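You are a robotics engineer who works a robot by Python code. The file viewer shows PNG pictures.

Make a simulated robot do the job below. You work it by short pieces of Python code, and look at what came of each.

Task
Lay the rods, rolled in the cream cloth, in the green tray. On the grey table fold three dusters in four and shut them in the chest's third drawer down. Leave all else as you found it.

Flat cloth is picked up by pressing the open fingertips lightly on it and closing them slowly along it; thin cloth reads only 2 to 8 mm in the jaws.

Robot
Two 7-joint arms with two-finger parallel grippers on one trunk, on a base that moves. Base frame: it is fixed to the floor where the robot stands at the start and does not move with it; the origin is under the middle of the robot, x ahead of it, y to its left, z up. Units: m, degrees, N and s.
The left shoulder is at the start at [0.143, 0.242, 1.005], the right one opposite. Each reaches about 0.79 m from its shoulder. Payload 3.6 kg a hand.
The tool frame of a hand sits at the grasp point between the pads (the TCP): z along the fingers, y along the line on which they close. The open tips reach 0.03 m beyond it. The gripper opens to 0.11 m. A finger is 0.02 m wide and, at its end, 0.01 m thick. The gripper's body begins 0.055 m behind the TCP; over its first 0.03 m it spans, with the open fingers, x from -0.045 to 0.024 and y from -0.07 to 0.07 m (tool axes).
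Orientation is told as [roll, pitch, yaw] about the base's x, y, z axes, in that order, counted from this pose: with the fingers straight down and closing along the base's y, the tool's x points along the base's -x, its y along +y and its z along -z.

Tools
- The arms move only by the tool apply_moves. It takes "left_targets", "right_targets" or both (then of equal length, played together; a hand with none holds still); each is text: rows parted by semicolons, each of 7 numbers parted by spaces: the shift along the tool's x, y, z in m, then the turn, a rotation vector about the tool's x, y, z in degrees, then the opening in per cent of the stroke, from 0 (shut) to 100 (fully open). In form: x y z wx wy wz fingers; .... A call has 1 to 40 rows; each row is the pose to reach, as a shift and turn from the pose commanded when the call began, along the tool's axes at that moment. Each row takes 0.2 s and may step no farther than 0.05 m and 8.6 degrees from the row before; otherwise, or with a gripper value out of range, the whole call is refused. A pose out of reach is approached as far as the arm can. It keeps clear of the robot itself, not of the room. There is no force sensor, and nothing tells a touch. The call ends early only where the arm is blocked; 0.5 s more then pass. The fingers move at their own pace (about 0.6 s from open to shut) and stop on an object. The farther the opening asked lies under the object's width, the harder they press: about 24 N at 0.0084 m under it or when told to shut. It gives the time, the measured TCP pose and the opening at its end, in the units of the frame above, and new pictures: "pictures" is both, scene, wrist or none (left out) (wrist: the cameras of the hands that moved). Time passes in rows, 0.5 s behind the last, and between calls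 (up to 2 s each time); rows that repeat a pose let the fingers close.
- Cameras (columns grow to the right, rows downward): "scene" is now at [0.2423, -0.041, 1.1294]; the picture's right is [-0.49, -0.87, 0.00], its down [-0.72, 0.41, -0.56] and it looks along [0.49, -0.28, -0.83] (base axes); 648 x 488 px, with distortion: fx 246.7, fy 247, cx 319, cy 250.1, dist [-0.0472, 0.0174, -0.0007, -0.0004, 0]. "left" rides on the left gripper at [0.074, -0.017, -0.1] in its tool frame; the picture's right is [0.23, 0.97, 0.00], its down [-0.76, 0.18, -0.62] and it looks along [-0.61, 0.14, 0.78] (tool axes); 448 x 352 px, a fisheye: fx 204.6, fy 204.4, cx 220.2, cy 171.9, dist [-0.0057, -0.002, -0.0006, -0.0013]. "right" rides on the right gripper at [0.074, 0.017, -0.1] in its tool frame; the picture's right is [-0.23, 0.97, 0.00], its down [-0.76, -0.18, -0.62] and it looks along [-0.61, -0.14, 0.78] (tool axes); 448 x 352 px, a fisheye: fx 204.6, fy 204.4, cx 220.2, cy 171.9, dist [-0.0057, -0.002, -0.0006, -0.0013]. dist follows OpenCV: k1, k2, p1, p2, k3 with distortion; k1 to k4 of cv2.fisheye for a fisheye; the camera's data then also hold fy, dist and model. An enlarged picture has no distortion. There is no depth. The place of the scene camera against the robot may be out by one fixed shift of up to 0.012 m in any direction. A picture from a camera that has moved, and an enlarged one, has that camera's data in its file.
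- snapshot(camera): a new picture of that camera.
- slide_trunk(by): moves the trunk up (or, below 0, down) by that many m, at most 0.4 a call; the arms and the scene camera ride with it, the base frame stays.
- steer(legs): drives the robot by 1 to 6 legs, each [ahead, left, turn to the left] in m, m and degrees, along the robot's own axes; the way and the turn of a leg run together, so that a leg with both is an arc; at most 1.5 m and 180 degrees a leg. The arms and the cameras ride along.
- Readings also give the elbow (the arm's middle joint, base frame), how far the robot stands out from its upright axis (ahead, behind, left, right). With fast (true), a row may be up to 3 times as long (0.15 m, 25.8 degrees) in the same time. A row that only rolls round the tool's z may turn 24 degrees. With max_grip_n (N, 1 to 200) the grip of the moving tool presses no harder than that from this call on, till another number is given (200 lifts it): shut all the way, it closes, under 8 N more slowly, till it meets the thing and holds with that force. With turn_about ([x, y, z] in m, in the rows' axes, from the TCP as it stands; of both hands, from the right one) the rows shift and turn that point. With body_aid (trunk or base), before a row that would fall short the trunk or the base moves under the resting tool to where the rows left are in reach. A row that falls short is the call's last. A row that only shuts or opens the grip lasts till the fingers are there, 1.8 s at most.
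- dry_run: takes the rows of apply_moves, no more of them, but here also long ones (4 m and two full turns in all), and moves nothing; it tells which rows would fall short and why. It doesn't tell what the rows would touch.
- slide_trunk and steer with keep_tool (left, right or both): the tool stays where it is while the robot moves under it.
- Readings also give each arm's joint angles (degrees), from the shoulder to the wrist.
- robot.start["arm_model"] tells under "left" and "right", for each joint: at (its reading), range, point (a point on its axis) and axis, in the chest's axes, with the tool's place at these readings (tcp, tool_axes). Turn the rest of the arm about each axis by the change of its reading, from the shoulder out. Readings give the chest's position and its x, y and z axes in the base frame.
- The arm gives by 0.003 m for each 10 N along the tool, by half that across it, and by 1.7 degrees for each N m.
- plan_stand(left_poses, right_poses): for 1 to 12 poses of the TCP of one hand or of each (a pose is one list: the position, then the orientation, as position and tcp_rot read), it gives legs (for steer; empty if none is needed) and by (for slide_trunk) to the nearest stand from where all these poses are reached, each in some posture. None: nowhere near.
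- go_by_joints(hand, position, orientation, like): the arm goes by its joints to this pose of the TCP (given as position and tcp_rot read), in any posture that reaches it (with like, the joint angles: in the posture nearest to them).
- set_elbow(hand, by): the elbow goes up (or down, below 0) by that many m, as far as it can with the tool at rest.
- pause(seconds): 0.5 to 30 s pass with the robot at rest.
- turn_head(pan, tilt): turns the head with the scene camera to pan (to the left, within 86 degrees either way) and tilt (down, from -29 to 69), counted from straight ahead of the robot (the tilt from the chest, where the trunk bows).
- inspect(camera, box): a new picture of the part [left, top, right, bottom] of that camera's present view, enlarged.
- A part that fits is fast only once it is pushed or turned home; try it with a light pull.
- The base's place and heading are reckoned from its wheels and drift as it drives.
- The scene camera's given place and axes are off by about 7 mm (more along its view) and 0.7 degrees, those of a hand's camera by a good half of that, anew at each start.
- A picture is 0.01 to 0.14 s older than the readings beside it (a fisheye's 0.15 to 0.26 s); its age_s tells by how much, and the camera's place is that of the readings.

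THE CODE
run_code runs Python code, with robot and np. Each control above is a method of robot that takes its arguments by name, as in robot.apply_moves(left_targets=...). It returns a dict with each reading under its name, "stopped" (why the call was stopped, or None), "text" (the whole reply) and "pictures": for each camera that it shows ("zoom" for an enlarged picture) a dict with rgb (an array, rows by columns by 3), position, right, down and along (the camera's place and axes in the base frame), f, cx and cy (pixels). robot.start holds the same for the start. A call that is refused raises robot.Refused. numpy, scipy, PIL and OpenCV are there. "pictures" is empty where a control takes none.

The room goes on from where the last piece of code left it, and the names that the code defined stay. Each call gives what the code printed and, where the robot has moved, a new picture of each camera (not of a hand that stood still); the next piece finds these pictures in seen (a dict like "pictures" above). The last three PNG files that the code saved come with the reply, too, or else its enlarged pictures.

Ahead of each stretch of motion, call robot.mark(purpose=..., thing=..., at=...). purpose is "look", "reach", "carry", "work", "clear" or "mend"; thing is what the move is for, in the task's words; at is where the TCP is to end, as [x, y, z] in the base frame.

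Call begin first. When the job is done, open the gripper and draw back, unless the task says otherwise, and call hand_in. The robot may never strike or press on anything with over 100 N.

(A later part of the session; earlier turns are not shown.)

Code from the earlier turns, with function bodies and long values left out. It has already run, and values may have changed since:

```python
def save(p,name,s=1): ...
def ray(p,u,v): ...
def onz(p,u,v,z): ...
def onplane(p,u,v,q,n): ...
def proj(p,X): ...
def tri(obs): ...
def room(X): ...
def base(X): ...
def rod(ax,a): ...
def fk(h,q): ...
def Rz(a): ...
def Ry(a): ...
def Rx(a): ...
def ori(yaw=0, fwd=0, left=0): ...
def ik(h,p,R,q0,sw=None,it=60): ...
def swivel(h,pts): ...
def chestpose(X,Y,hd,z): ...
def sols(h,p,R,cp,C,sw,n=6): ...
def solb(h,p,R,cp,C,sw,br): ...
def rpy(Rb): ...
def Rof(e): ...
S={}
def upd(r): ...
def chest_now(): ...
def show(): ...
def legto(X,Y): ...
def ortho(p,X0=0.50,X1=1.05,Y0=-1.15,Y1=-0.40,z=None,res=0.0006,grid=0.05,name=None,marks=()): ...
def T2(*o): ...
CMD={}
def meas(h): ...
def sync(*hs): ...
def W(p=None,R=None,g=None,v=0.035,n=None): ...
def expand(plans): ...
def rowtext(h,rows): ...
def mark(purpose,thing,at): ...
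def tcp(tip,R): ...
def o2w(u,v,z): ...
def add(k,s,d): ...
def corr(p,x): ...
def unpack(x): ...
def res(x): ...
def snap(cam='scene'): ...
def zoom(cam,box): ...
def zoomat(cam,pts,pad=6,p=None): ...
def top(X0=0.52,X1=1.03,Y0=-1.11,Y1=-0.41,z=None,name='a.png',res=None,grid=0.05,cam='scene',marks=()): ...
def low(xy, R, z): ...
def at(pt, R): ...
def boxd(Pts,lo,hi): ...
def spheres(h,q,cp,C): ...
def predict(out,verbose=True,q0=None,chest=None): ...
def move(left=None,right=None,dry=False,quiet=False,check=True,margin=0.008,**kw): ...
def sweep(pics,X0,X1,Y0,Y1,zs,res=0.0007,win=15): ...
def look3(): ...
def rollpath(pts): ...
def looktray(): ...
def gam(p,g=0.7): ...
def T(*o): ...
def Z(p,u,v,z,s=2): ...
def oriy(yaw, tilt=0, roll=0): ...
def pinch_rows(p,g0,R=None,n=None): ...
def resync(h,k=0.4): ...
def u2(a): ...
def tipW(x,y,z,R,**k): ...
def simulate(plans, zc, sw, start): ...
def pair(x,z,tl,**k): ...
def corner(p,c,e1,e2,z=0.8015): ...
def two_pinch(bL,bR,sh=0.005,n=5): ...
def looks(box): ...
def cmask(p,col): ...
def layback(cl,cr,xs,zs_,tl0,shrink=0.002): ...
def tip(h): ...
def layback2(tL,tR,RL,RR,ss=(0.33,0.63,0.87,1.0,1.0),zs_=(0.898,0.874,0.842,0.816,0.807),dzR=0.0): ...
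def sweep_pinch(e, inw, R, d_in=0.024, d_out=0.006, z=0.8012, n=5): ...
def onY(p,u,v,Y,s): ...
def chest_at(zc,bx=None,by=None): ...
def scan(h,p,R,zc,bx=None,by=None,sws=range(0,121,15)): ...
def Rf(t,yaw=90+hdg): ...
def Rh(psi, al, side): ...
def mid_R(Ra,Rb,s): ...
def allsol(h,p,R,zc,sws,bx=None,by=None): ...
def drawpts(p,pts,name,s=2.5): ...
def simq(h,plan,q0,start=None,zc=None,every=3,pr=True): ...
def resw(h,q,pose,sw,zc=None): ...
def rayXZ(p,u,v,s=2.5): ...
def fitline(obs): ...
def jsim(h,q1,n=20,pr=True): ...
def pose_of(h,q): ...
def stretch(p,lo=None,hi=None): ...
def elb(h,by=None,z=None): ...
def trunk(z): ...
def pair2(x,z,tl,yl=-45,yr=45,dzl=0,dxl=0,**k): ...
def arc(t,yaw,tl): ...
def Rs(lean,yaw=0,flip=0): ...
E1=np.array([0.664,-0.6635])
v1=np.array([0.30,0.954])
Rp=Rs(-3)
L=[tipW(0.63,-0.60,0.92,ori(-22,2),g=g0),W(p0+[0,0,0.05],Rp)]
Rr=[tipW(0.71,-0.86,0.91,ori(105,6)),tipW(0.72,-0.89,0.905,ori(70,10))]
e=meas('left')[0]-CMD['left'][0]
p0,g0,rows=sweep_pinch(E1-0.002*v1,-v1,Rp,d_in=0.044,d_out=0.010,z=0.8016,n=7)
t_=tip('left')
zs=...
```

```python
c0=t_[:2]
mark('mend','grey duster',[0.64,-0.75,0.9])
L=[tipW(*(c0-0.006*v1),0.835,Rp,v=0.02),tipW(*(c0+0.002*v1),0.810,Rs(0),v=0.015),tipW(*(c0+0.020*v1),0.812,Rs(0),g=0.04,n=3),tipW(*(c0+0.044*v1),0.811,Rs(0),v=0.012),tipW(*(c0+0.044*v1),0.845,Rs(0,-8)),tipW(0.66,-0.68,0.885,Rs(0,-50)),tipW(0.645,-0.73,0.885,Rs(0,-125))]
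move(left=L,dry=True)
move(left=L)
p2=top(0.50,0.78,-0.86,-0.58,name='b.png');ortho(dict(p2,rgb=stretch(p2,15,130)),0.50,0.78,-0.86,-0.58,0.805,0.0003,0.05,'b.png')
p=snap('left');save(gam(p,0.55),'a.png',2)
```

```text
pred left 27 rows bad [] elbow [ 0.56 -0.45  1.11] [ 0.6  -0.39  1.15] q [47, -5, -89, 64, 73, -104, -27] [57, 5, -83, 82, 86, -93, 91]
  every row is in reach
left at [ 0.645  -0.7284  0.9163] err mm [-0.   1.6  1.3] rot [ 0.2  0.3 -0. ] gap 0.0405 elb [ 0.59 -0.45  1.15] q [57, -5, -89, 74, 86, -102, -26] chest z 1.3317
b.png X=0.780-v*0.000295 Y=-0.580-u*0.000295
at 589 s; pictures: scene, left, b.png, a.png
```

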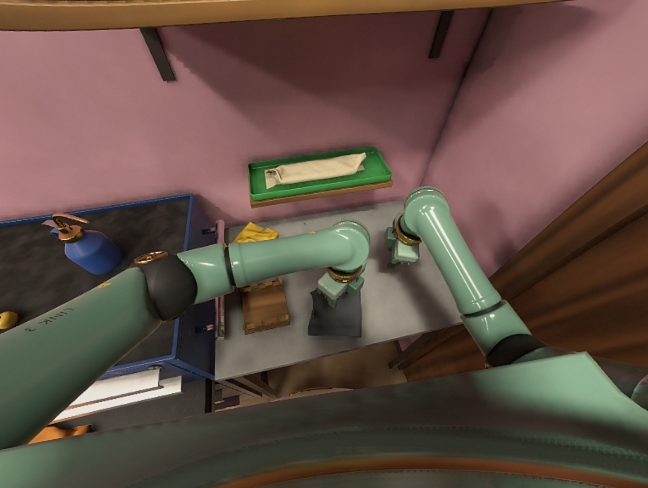

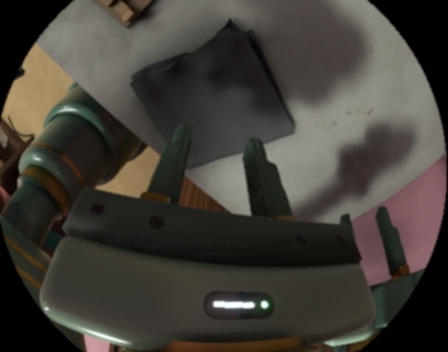

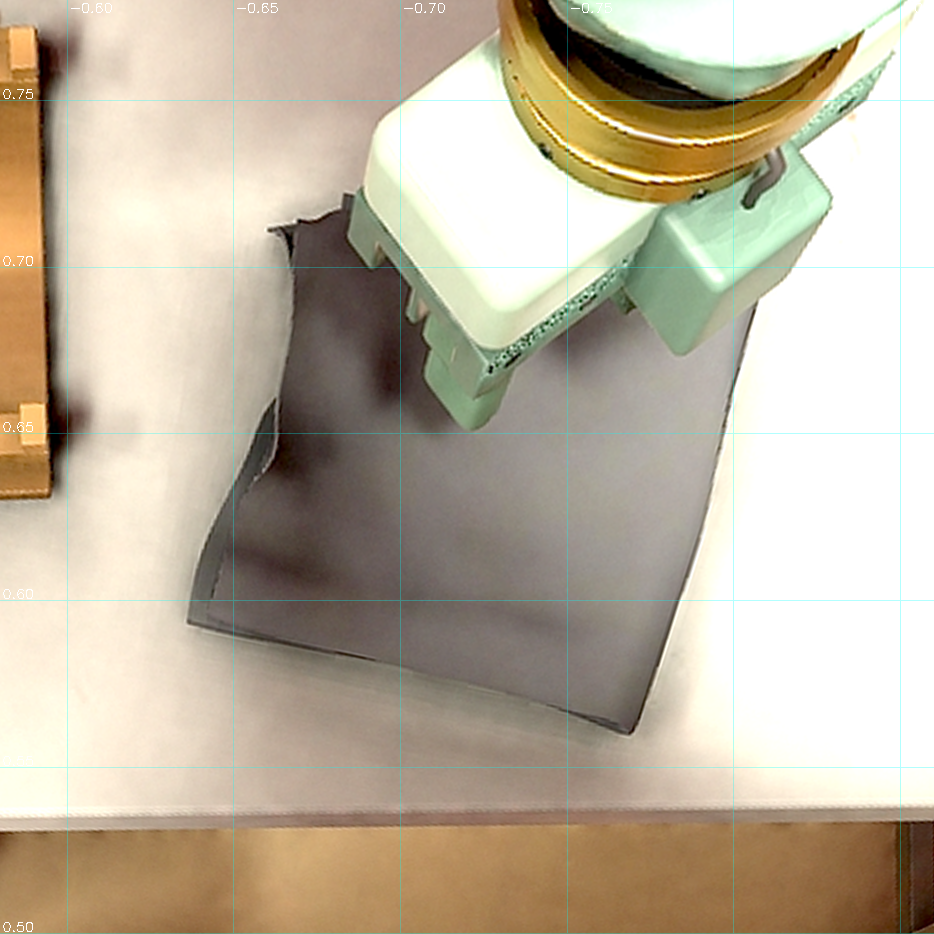

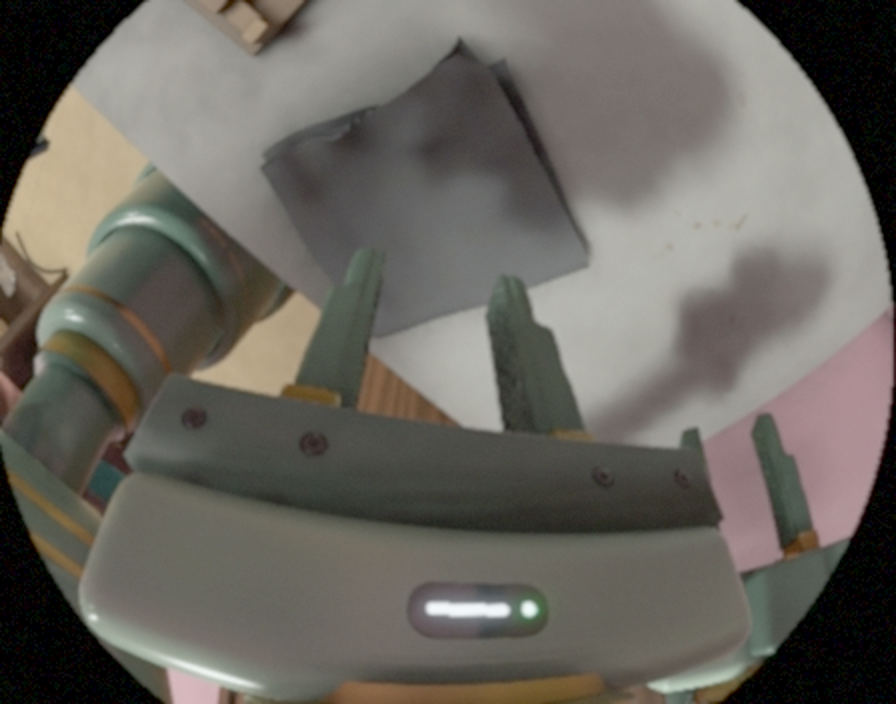

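```python
Es=np.array([0.626,-0.7915]);v1=np.array([0.29,0.957]);hd=np.degrees(np.arctan2(v1[1],v1[0]))-90
Rp=Rs(6,0,-180)
p0,g0,rows=sweep_pinch(Es,v1,Rp,d_in=0.038,d_out=0.008,z=0.8027,n=6)
L=[tipW(0.635,-0.765,0.85,Rs(4,0,-165),g=g0),W(p0+[0,0,0.012],Rp)]
Rr=[tipW(0.75,-0.925,0.905,ori(65,14))]
move(left=L,right=Rr,dry=True)
mark('reach','grey duster',p0)
move(left=L,right=Rr)
save(stretch(zoom('left',[110,20,330,210]),5,130),'a.png',1.8)
zs=zoomat('scene',[[0.55,-0.7,0.8],[0.73,-0.7,0.8],[0.73,-0.86,0.8],[0.55,-0.86,0.8]],2);save(stretch(zs,10,130),'b.png',1.3)
```

```text
pred left 7 rows bad [6] elbow [ 0.54 -0.54  1.14] [ 0.59 -0.46  1.15] q [50, -23, -95, 38, 77, -101, -94] [56, -7, -90, 71, 85, -90, -35]
 pred right 7 rows bad [] elbow [ 0.41 -0.96  1.05] [ 0.42 -0.95  1.05] q [17, 18, -13, 97, 59, -124, -17] [18, 20, -11, 101, 62, -116, -13]
  left hand would fall short: row 7 (row 7: the arm would meet the robot's body; short by 0.018 m and 7.0 degrees; the last pose is in reach with the trunk moved by -0.05 m; with body_aid the robot looks for a place from which the rows are in reach)
 pred left 7 rows bad [6] elbow [ 0.54 -0.54  1.14] [ 0.59 -0.46  1.15] q [50, -23, -95, 38, 77, -101, -94] [56, -7, -90, 71, 85, -90, -35]
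 pred right 7 rows bad [] elbow [ 0.41 -0.96  1.05] [ 0.42 -0.95  1.05] q [17, 18, -13, 97, 59, -124, -17] [18, 20, -11, 101, 62, -116, -13]
left hand would fall short: row 7 (row 7: the arm would meet the robot's body; short by 0.018 m and 7.0 degrees; the last pose is in reach with the trunk moved by -0.05 m; with body_aid the robot looks for a place from which the rows are in reach)
Traceback (most recent call last):
  File "code235", line 8, in <module>
    move(left=L,right=Rr)
    ~~~~^^^^^^^^^^^^^^^^^
  File "code33", line 46, in move
    if 'every row is in reach' not in t or c<margin: predict(out);print(t);raise RuntimeError('not in reach or too tight; nothing moved')
                                                                           ^^^^^^^^^^^^^^^^^^^^^^^^^^^^^^^^^^^^^^^^^^^^^^^^^^^^^^^^^^^^^^
RuntimeError: not in reach or too tight; nothing moved
at 589 s; pictures: scene
```

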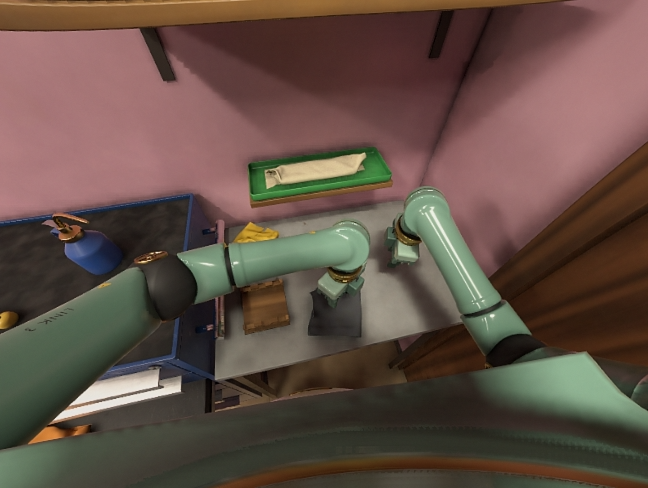

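```python
for tl in(0,6,10,14,18):
  for ln in(4,6):
    R=Rz(hd)@ori(-180,tl,ln)
    c=Es+v1*(0.038-0.023);p=low(c,R,0.8027)
    Q,bad,_=simq('left',[tipW(0.635,-0.765,0.85,Rz(hd)@ori(-165,tl*0.7,4)),W(p+[0,0,0.012],R),W(p,R)],S['left_joint angles'],pr=False)
    out=expand({'left':[tipW(0.635,-0.765,0.85,Rz(hd)@ori(-165,tl*0.7,4)),W(p+[0,0,0.012],R),W(p-[0,0,0.002],R)]})
    print(tl,ln,Q[-1].round().astype(int),bad,robot.dry_run(left_targets=rowtext('left',out['left']))['text'][:150])
```

```text
0 4 [ 49 -23 -95  37  76 -86 -97] [6, 7] left hand would fall short: row 7, 8 (row 7: the arm would meet the robot's body; short by 0.012 m and 5.0 degrees; the last pose is in reach with the
0 6 [ 49 -23 -94  34  75 -87 -97] [6, 7] left hand would fall short: row 7, 8 (row 7: the arm would meet the robot's body; short by 0.017 m and 7.0 degrees; the last pose is in reach with the
6 4 [  50  -21 -100   47   72  -84  -88] [] every row is in reach
6 6 [  50  -23 -100   44   72  -86  -88] [7] left hand would fall short: row 7, 8 (row 7: the arm would meet the robot's body; short by 0.005 m and 2.0 degrees; the last pose is in reach with the
10 4 [  51  -19 -102   52   68  -84  -83] [] every row is in reach
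10 6 [  50  -21 -103   50   68  -85  -83] [] every row is in reach
14 4 [  51  -18 -105   56   64  -83  -79] [] every row is in reach
14 6 [  51  -20 -105   54   65  -85  -78] [] every row is in reach
18 4 [  51  -17 -108   60   60  -83  -74] [] every row is in reach
18 6 [  51  -19 -108   57   61  -84  -74] [] every row is in reach
at 589 s; pictures: scene
```

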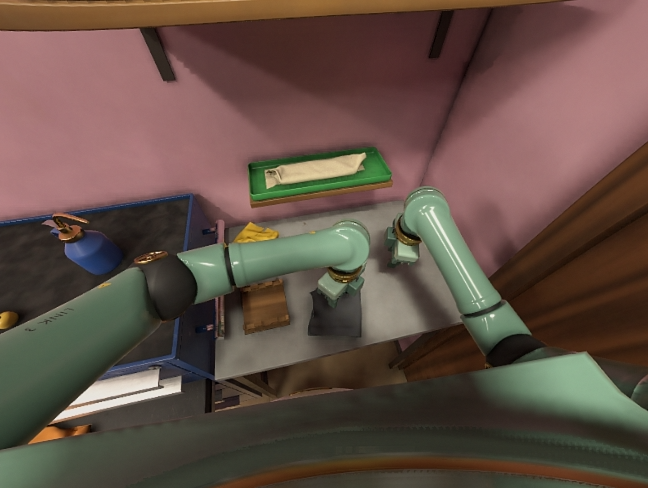

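```python
Rp=Rz(hd)@ori(-180,9,5.5)
p0,g0,rows=sweep_pinch(Es,v1,Rp,d_in=0.038,d_out=0.008,z=0.8040,n=6)
L=[tipW(0.635,-0.765,0.85,Rz(hd)@ori(-165,6,4),g=g0),W(p0+[0,0,0.012],Rp)]
move(left=L,right=Rr)
save(stretch(zoom('left',[110,20,330,210]),5,130),'a.png',1.8)
zs=zoomat('scene',[[0.55,-0.7,0.8],[0.73,-0.7,0.8],[0.73,-0.86,0.8],[0.55,-0.86,0.8]],2);save(stretch(zs,10,130),'b.png',1.3)
```

```text
left at [ 0.6254 -0.7761  0.8447] err mm [ 0.3  2.4 -0.8] rot [ 0.3  0.1 -0.1] gap 0.0457 elb [ 0.55 -0.52  1.14] q [51, -19, -101, 54, 70, -88, -82] chest z 1.3317
right at [ 0.745  -0.9234  0.9329] err mm [ 2.2  1.6 -1.2] rot [-0.1  0.2  0.2] gap 0.0361 elb [ 0.42 -0.96  1.05] q [19, 20, -12, 97, 59, -116, -16] chest z 1.3317
at 591 s; pictures: scene, right, left, a.png, b.png
```

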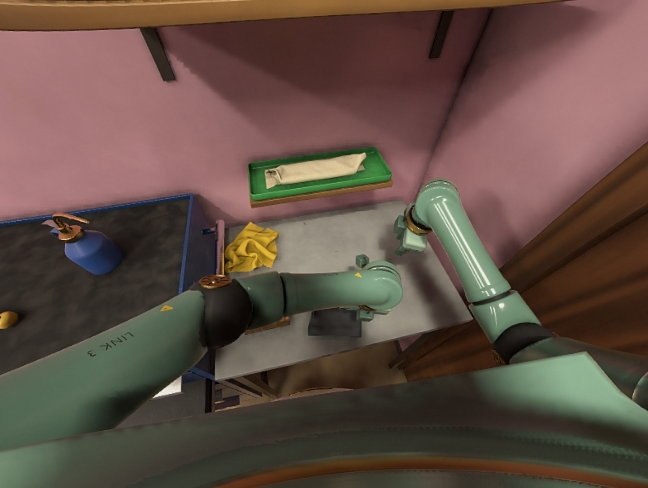

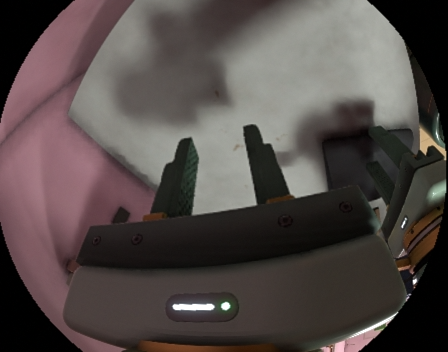

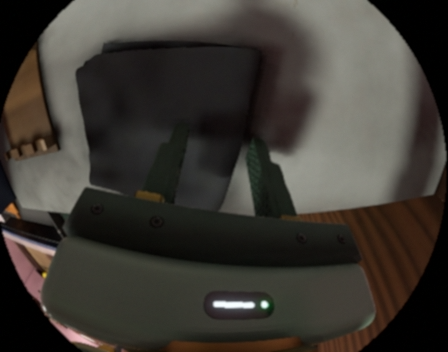

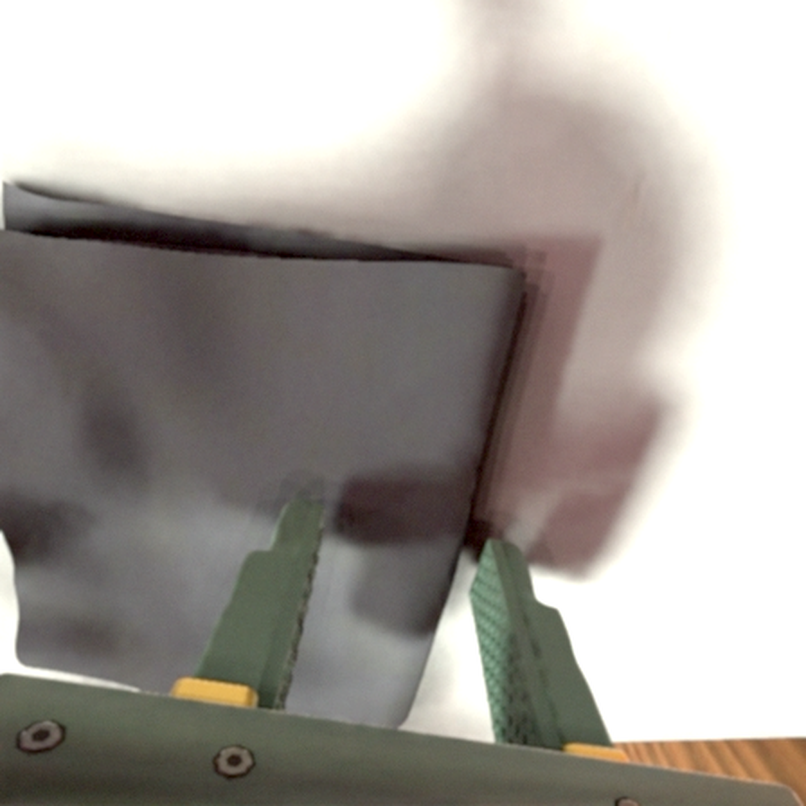

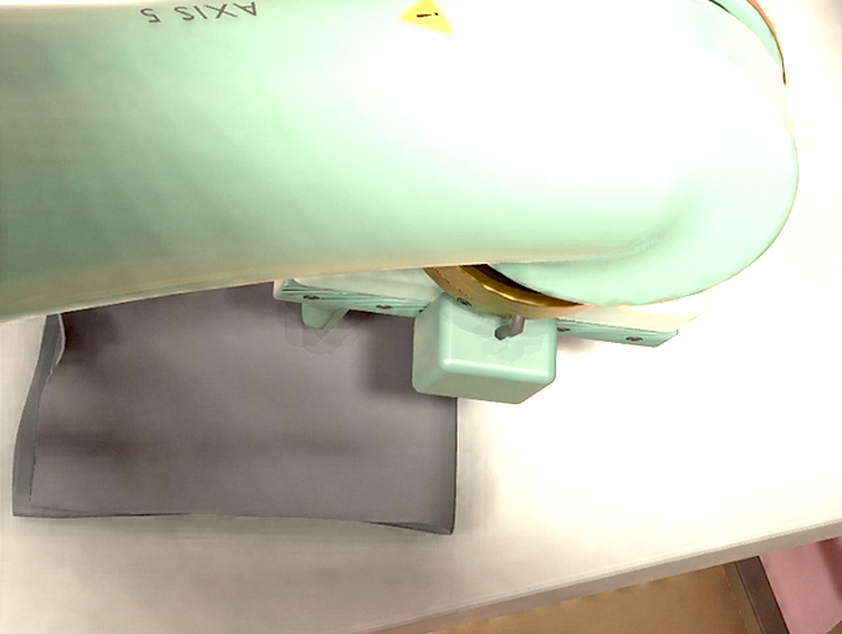

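```python
e=meas('left')[0]-CMD['left'][0]
p0,g0,rows=sweep_pinch(Es-0.001*v1,v1,Rp,d_in=0.038,d_out=0.008,z=0.8038,n=6)
for w in rows:
    if w['p'] is not None: w['p']=w['p']-e
move(left=rows)
save(stretch(zoom('left',[130,40,310,200]),5,130),'c.png',1.5)
t_=tip('left');print(t_)
if S['left_finger_gap']>0.003:
    mark('carry','grey duster',[0.62,-0.70,0.98])
    move(left=[tipW(t_[0]+0.002,t_[1]+0.006,0.83,Rp,v=0.015),tipW(t_[0]+0.008,t_[1]+0.026,0.875,Rz(hd)@ori(-180,6,2),v=0.02)])
    save(stretch(zoom('left',[110,20,330,210]),5,130),'a.png',1.8)
    save(gam(snap('right'),0.55),'b.png',2)
```

```text
pred left 10 rows bad [] elbow [ 0.54 -0.53  1.13] [ 0.55 -0.51  1.14] q [50, -22, -102, 48, 69, -86, -85] [51, -17, -101, 54, 69, -85, -83]
left hand would fall short: row 2 (row 2: the arm would meet the robot's body; short by 0.006 m and 0.0 degrees; another posture of the arm reaches the last pose; with body_aid the robot looks for a place from which the rows are in reach)
Traceback (most recent call last):
  File "code238", line 5, in <module>
    move(left=rows)
    ~~~~^^^^^^^^^^^
  File "code33", line 46, in move
    if 'every row is in reach' not in t or c<margin: predict(out);print(t);raise RuntimeError('not in reach or too tight; nothing moved')
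                                                                           ^^^^^^^^^^^^^^^^^^^^^^^^^^^^^^^^^^^^^^^^^^^^^^^^^^^^^^^^^^^^^^
RuntimeError: not in reach or too tight; nothing moved
at 591 s; pictures: scene
```

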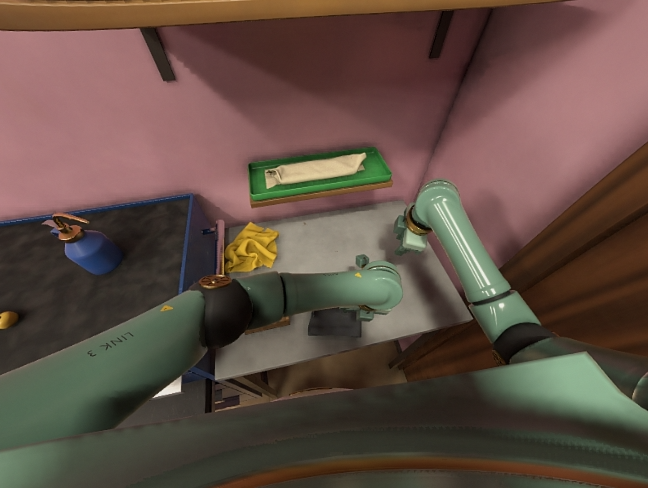

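```python
Rp=Rz(hd)@ori(-180,12.5,5.5)
p0,g0,rows=sweep_pinch(Es-0.001*v1,v1,Rp,d_in=0.038,d_out=0.008,z=0.8044,n=6)
for w in rows:
    if w['p'] is not None: w['p']=w['p']-e
rows[0]['R']=Rp;rows[0]['n']=3
move(left=rows)
save(stretch(zoom('left',[130,40,310,200]),5,130),'c.png',1.5)
t_=tip('left');print(t_)
if S['left_finger_gap']>0.003:
    mark('carry','grey duster',[0.62,-0.70,0.98])
    move(left=[tipW(t_[0]+0.002,t_[1]+0.006,0.83,Rp,v=0.015),tipW(t_[0]+0.008,t_[1]+0.026,0.875,Rz(hd)@ori(-180,9,2),v=0.02)])
    save(stretch(zoom('left',[110,20,330,210]),5,130),'a.png',1.8)
    save(gam(snap('right'),0.55),'b.png',2)
```

```text
left at [ 0.6269 -0.7615  0.8356] err mm [-1.5  0.7  2.1] rot [ 0.2 -0.  -0.4] gap 0.0084 elb [ 0.56 -0.5   1.14] q [53, -16, -106, 59, 67, -85, -78] chest z 1.3322
[ 0.6355 -0.7614  0.8044]
left at [ 0.6377 -0.732   0.905 ] err mm [-1.   3.   0.4] rot [ 0.1 -0.  -0.1] gap 0.0066 elb [ 0.6  -0.45  1.16] q [60, -5, -99, 79, 78, -95, -73] chest z 1.3322
at 595 s; pictures: scene, left, c.png, a.png, b.png
```

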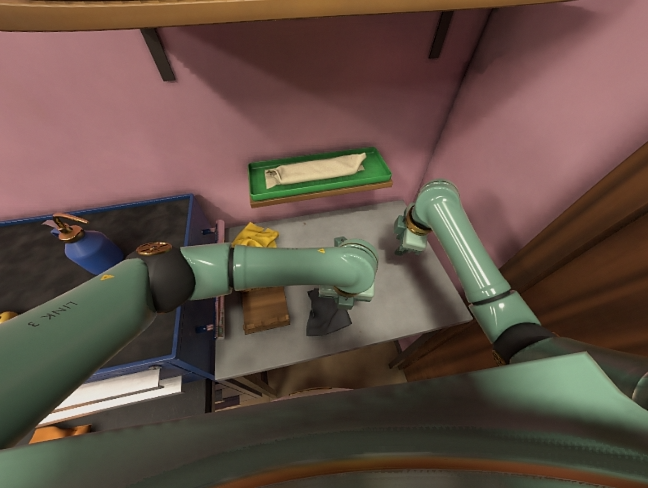

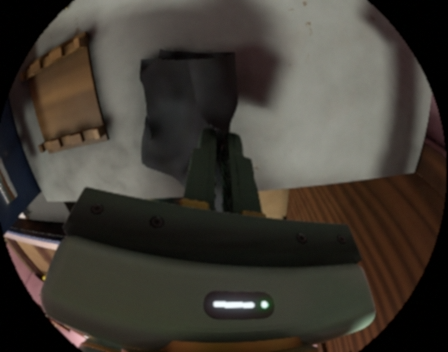

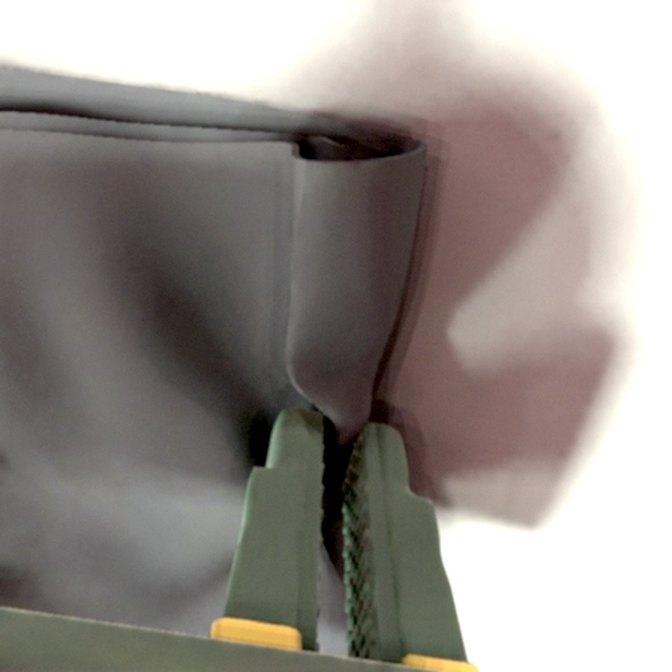

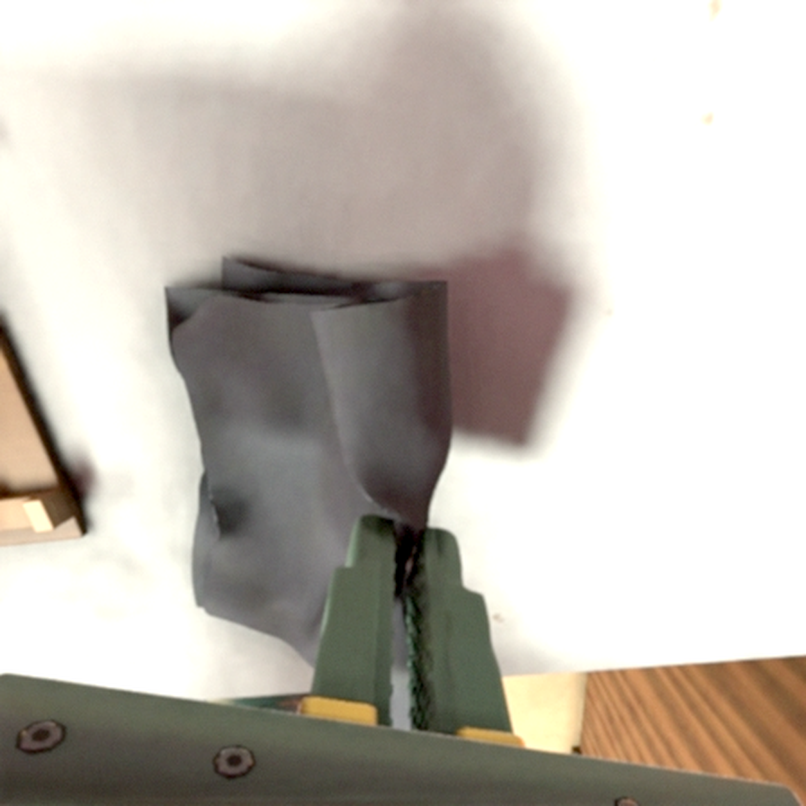

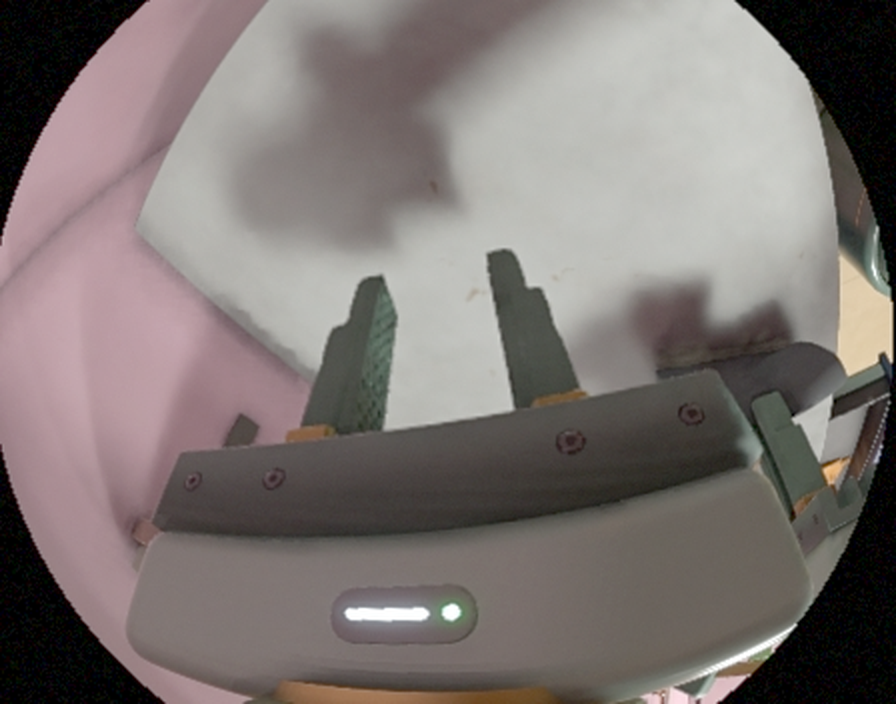

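```python
L=[tipW(0.65,-0.705,0.925,ori(-194,8)),tipW(0.645,-0.69,0.955,ori(-178,7)),tipW(0.625,-0.665,0.957,ori(-145,4))]
L2=[tipW(0.578,-0.615,0.957,ori(-102,0)),tipW(0.535,-0.57,0.955,ori(-72,-4)),tipW(0.478,-0.495,0.91,ori(-45,0)),tipW(0.462,-0.465,0.875,ori(-36,2))]
move(left=L+L2,dry=True)
move(left=L)
save(stretch(zoom('left',[110,10,330,210]),5,130),'a.png',1.8)
zs=zoomat('scene',[[0.53,-0.58,0.8],[0.73,-0.58,0.8],[0.73,-0.78,0.8],[0.53,-0.78,0.95]],2);save(stretch(zs,10,130),'b.png',1.3)
save(gam(snap('right'),0.55),'c.png',2)
```

```text
pred left 25 rows bad [] elbow [ 0.54 -0.43  1.16] [ 0.64 -0.2   1.21] q [53, -3, -116, 84, 59, -106, -69] [71, 42, -95, 139, 97, -99, 106]
  every row is in reach
left at [ 0.6219 -0.6633  0.9874] err mm [-1.1  1.7  0.5] rot [-0.   0.2 -0.4] gap 0.0064 elb [ 0.64 -0.38  1.21] q [71, 8, -97, 104, 95, -104, -11] chest z 1.3322
at 599 s; pictures: scene, left, a.png, b.png, c.png
```

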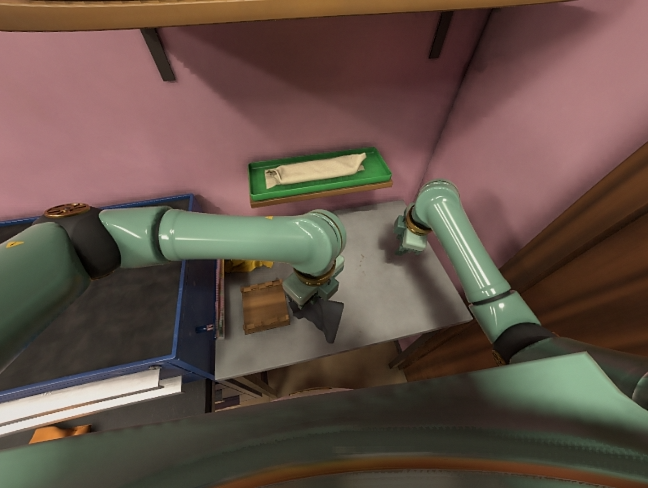

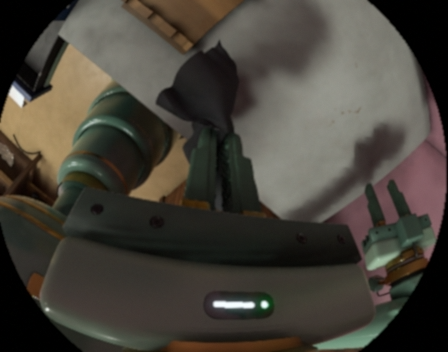

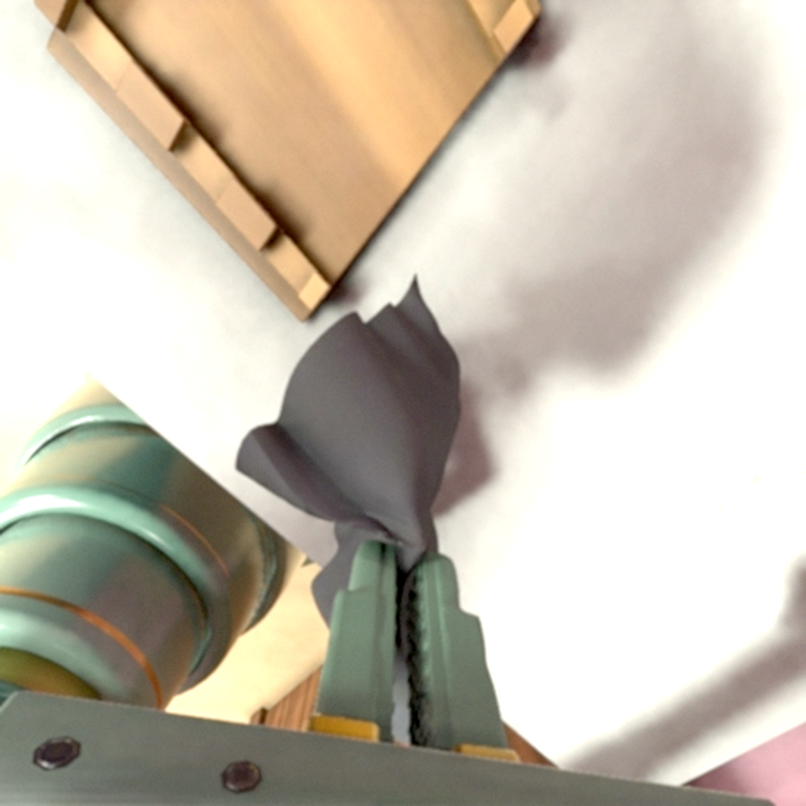

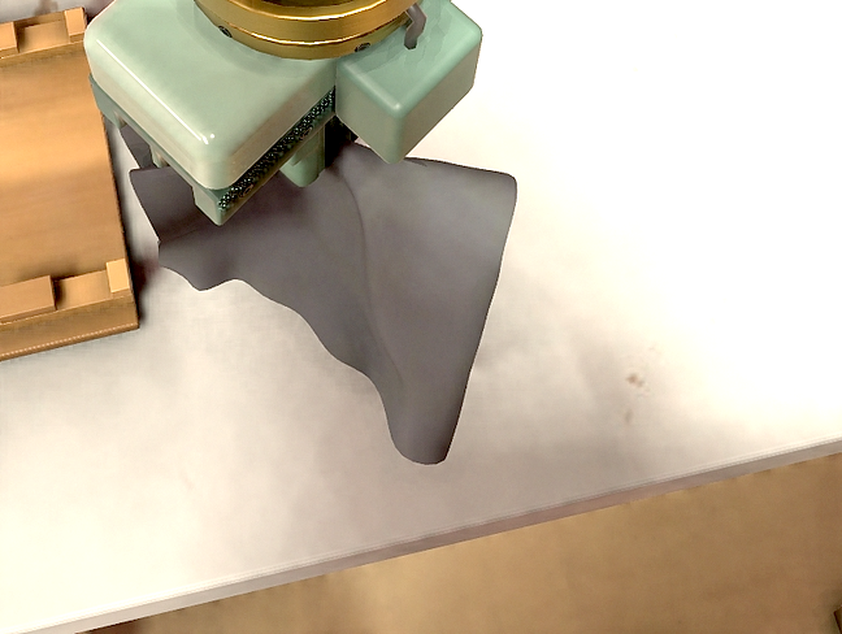

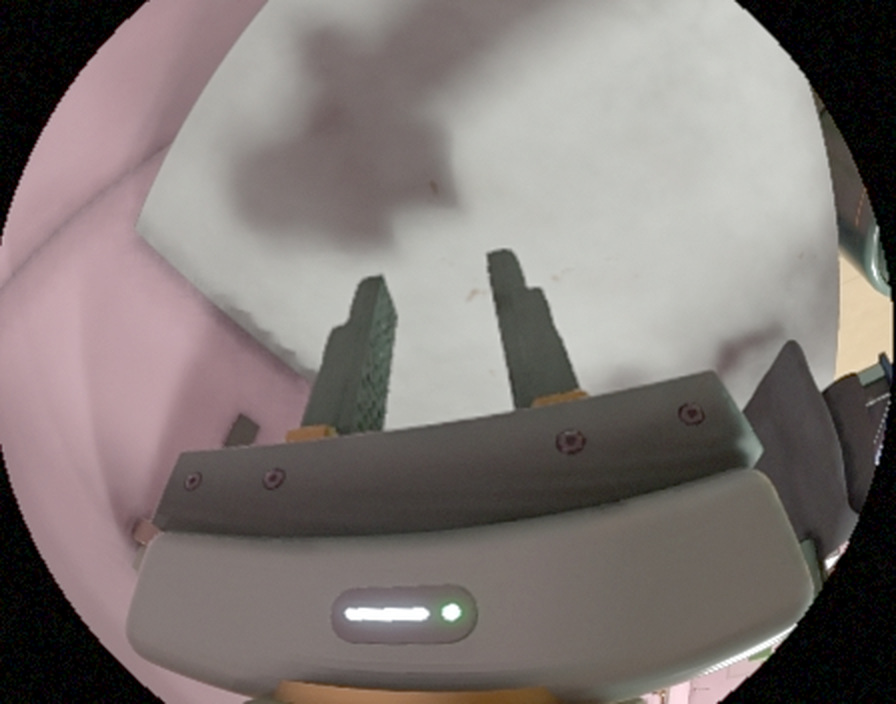

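```python
mark('carry','grey duster',[0.45,-0.11,0.705])
move(left=L2)
elb('left',z=1.045)
pl2=[tipW(0.44,-0.41,0.84,ori(-15)),tipW(0.44,-0.33,0.805,ori(0,0,-8)),tipW(0.447,-0.26,0.765,ori(0,0,-15))]
move(left=pl2)
save(gam(snap('left'),0.5),'c.png',2)
```

```text
left at [ 0.4629 -0.462   0.9073] err mm [1.9 3.  2.3] rot [ 0.3  0.3 -0.4] gap 0.0042 elb [ 0.55 -0.2   1.17] q [56, 42, -118, 138, 60, -98, 106] chest z 1.332
left elbow [ 0.28  -0.238  1.057] None [-18, 29, -40, 138, 52, -128, 62] err [0.9 1.6 1.3]
  tight {('left', 'handles'): (0.023, 'hand', 8)}
left at [ 0.4491 -0.2529  0.7948] err mm [ 2.1 -0.7  0.8] rot [ 0.3 -0.1 -0.2] gap 0.0041 elb [ 0.28 -0.1   1.19] q [-39, 60, -16, 107, 67, -48, 34] chest z 1.3321
at 608 s; pictures: scene, left, c.png
```

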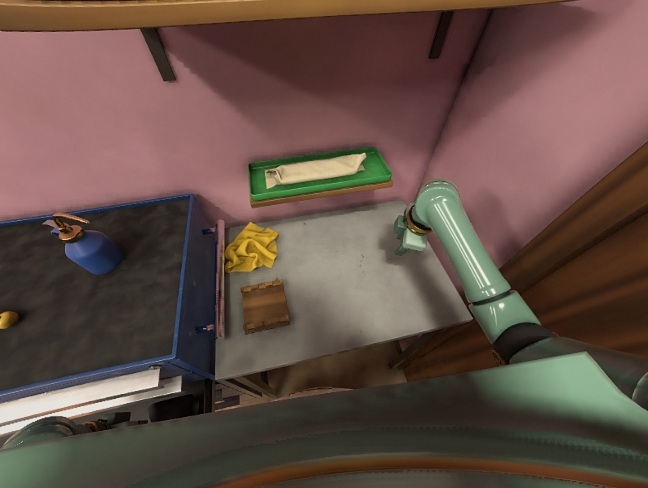

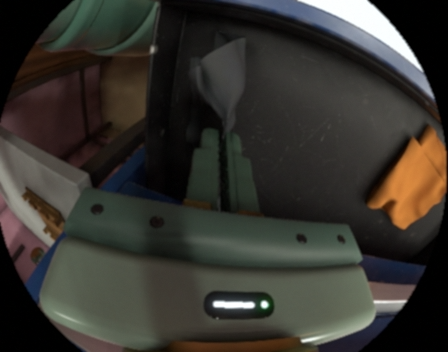

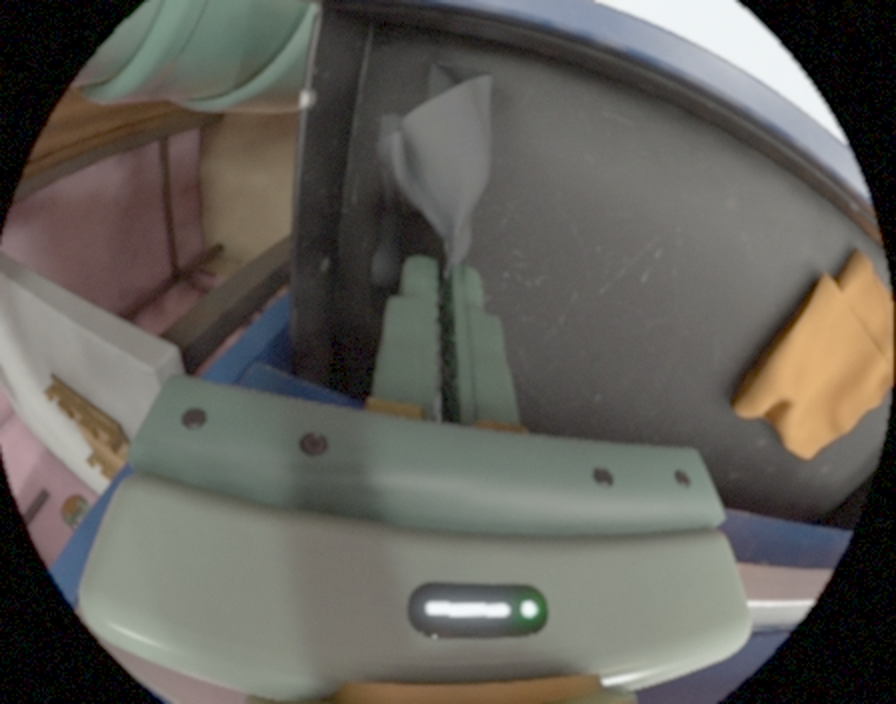

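```python
z5=zoom('left',[160,15,290,160]);save(stretch(z5,3,70),'a.png',2.2)
p=snap('left');ortho(dict(p,rgb=stretch(p,3,90)),0.34,0.58,-0.38,-0.14,0.665,0.0003,0.02,'b.png')
```

```text
at 608 s; pictures: a.png, b.png
```

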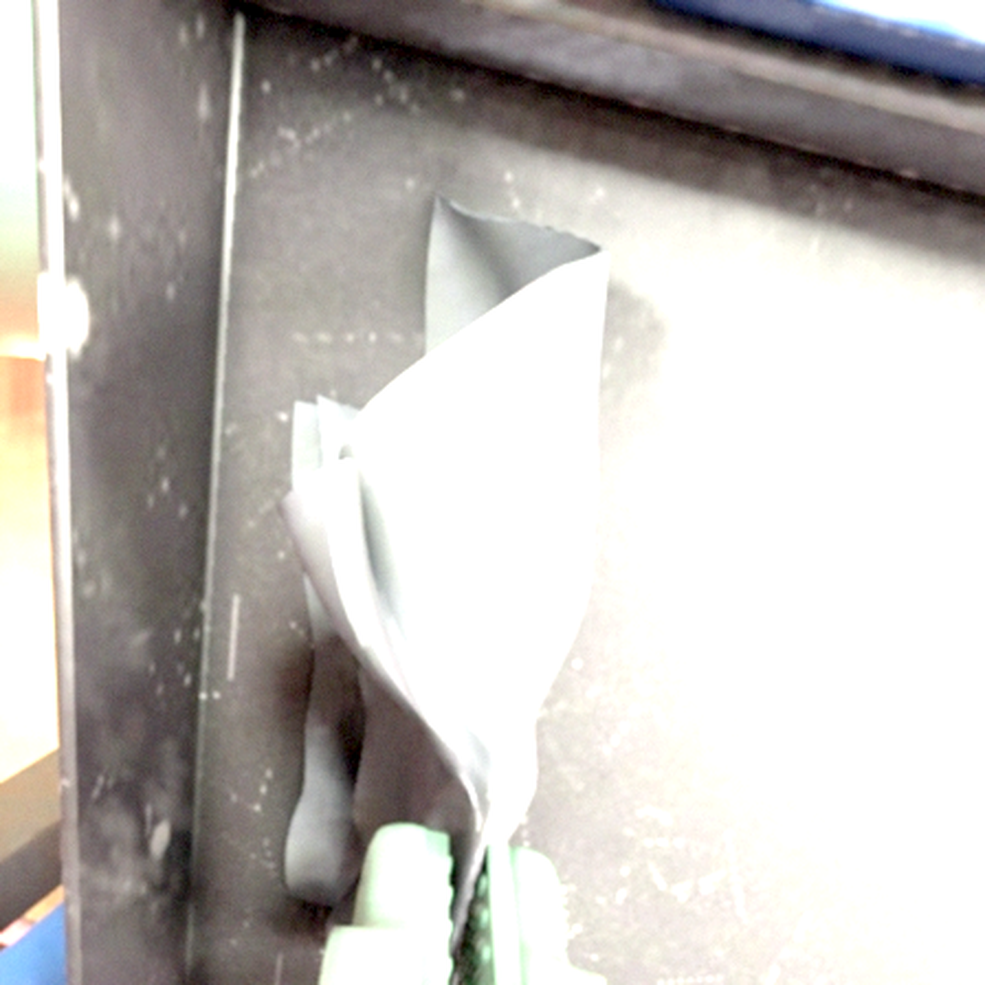

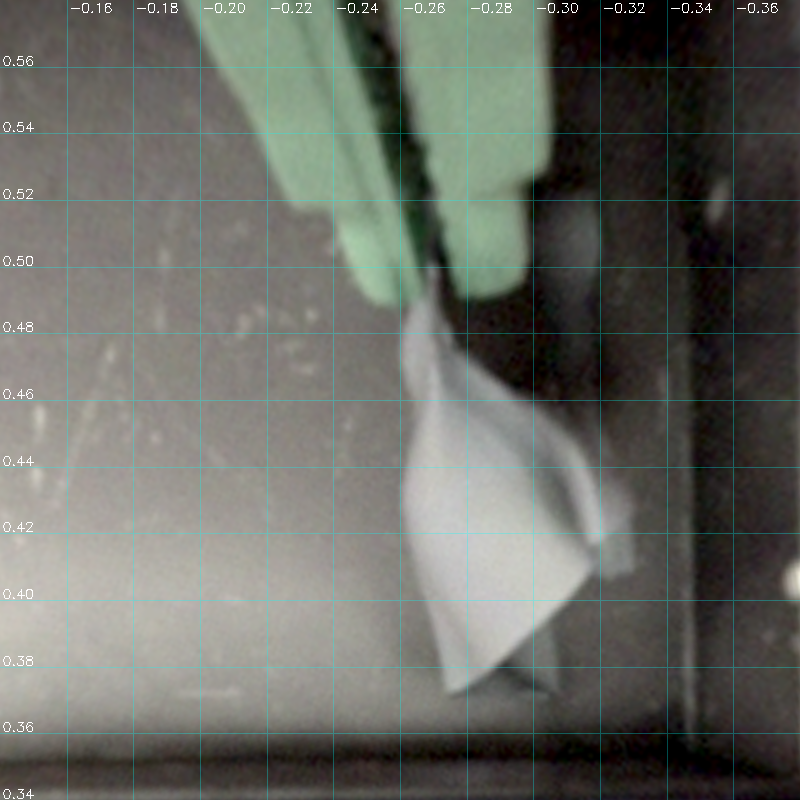

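```python
L=[tipW(0.452,-0.205,0.735,ori(0,0,-13),v=0.025),tipW(0.454,-0.155,0.712,ori(-2,0,-8),v=0.025),tipW(0.455,-0.11,0.692,ori(-3,1,0),v=0.025),tipW(0.455,-0.088,0.678,ori(-4,2,8),v=0.015)]
move(left=L,dry=True)
move(left=L)
z5=zoom('left',[50,0,310,210]);save(stretch(z5,3,130),'a.png',2.2)
```

```text
pred left 10 rows bad [] elbow [ 0.28 -0.14  1.14] [ 0.29 -0.1   1.19] q [-38, 50, -20, 74, 51, -45, 11] [-26, 60, -17, 103, 77, -41, 29]
  tight {('left', 'handles'): (0.011, 'fore', 5)}
  every row is in reach
  tight {('left', 'handles'): (0.011, 'fore', 5)}
left at [ 0.4567 -0.092   0.7107] err mm [2.7 0.1 3. ] rot [ 0.2  0.  -0.2] gap 0.0049 elb [ 0.29 -0.14  1.14] q [-26, 50, -18, 74, 51, -42, 20] chest z 1.3324
at 611 s; pictures: scene, left, a.png
```

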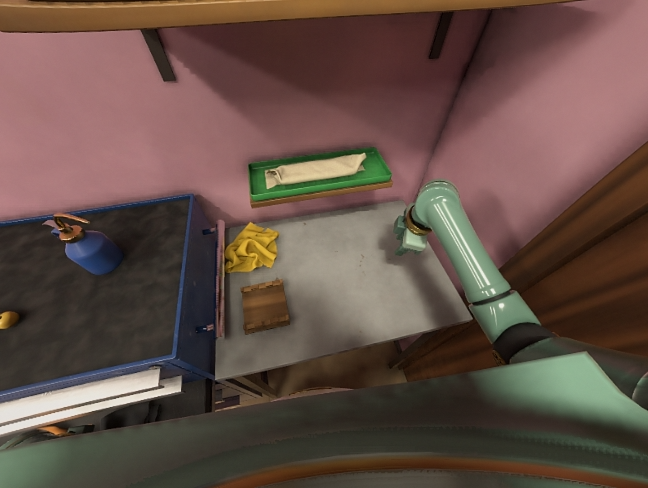

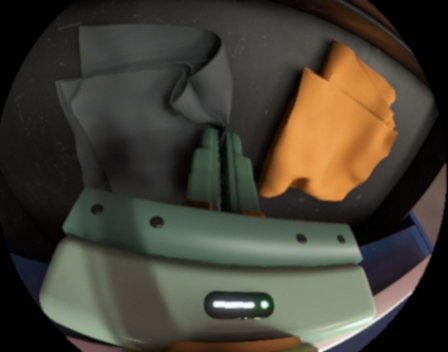

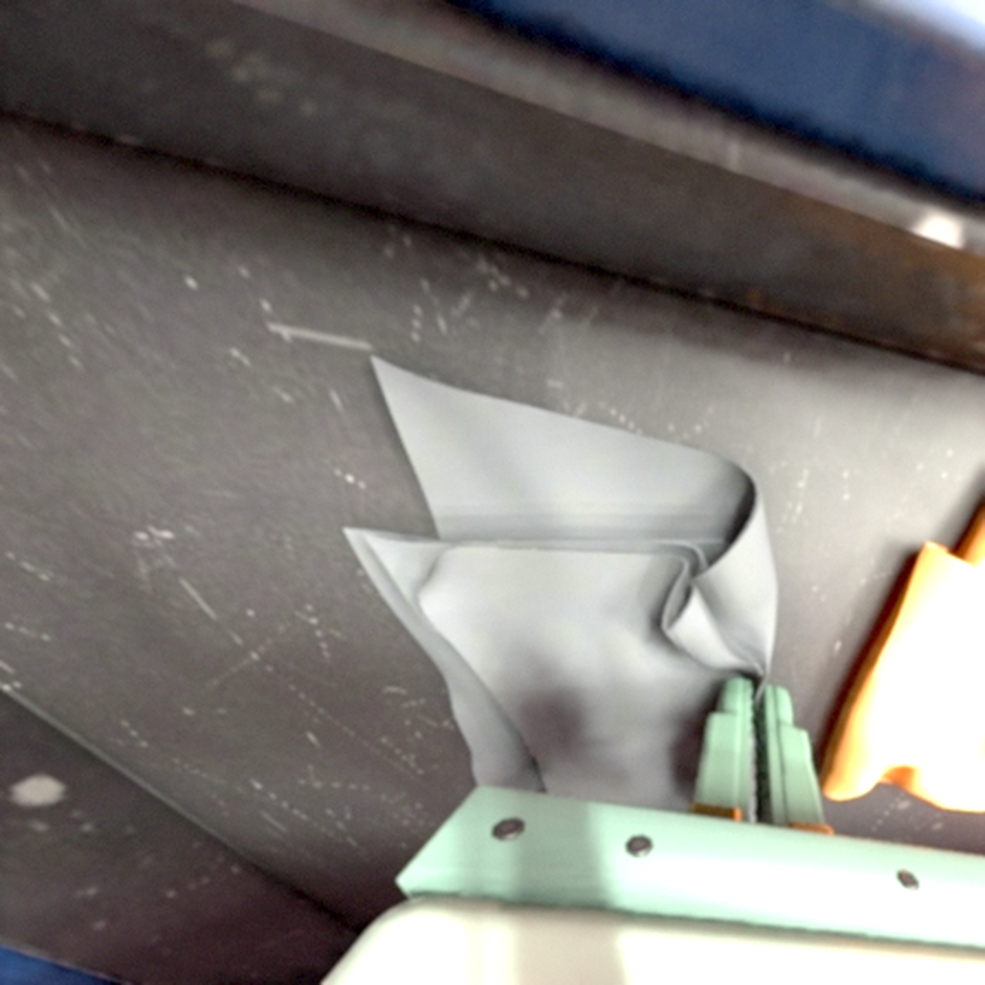

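```python
mark('clear','grey duster',[0.45,-0.14,0.81])
Ra=ori(-4,2,10)
pl=[tipW(0.456,-0.072,0.681,Ra,g=0.036,n=3),tipW(0.456,-0.052,0.686,Ra,v=0.012),tipW(0.454,-0.06,0.73,Ra),tipW(0.448,-0.13,0.785,ori(-2,1,2))]
move(left=pl)
p=snap('left');save(gam(p,0.55),'c.png',2)
ortho(dict(p,rgb=stretch(p,3,140)),0.34,0.58,-0.28,0.06,0.668,0.0003,0.05,'b.png')
```

```text
tight {('left', 'handles'): (0.017, 'fore', 4)}
left at [ 0.4498 -0.1302  0.8181] err mm [2.4 0.8 3.1] rot [ 0.3  0.  -0.3] gap 0.0354 elb [ 0.29 -0.08  1.25] q [-53, 69, -3, 104, 57, -46, 40] chest z 1.3324
at 613 s; pictures: scene, left, c.png, b.png
```

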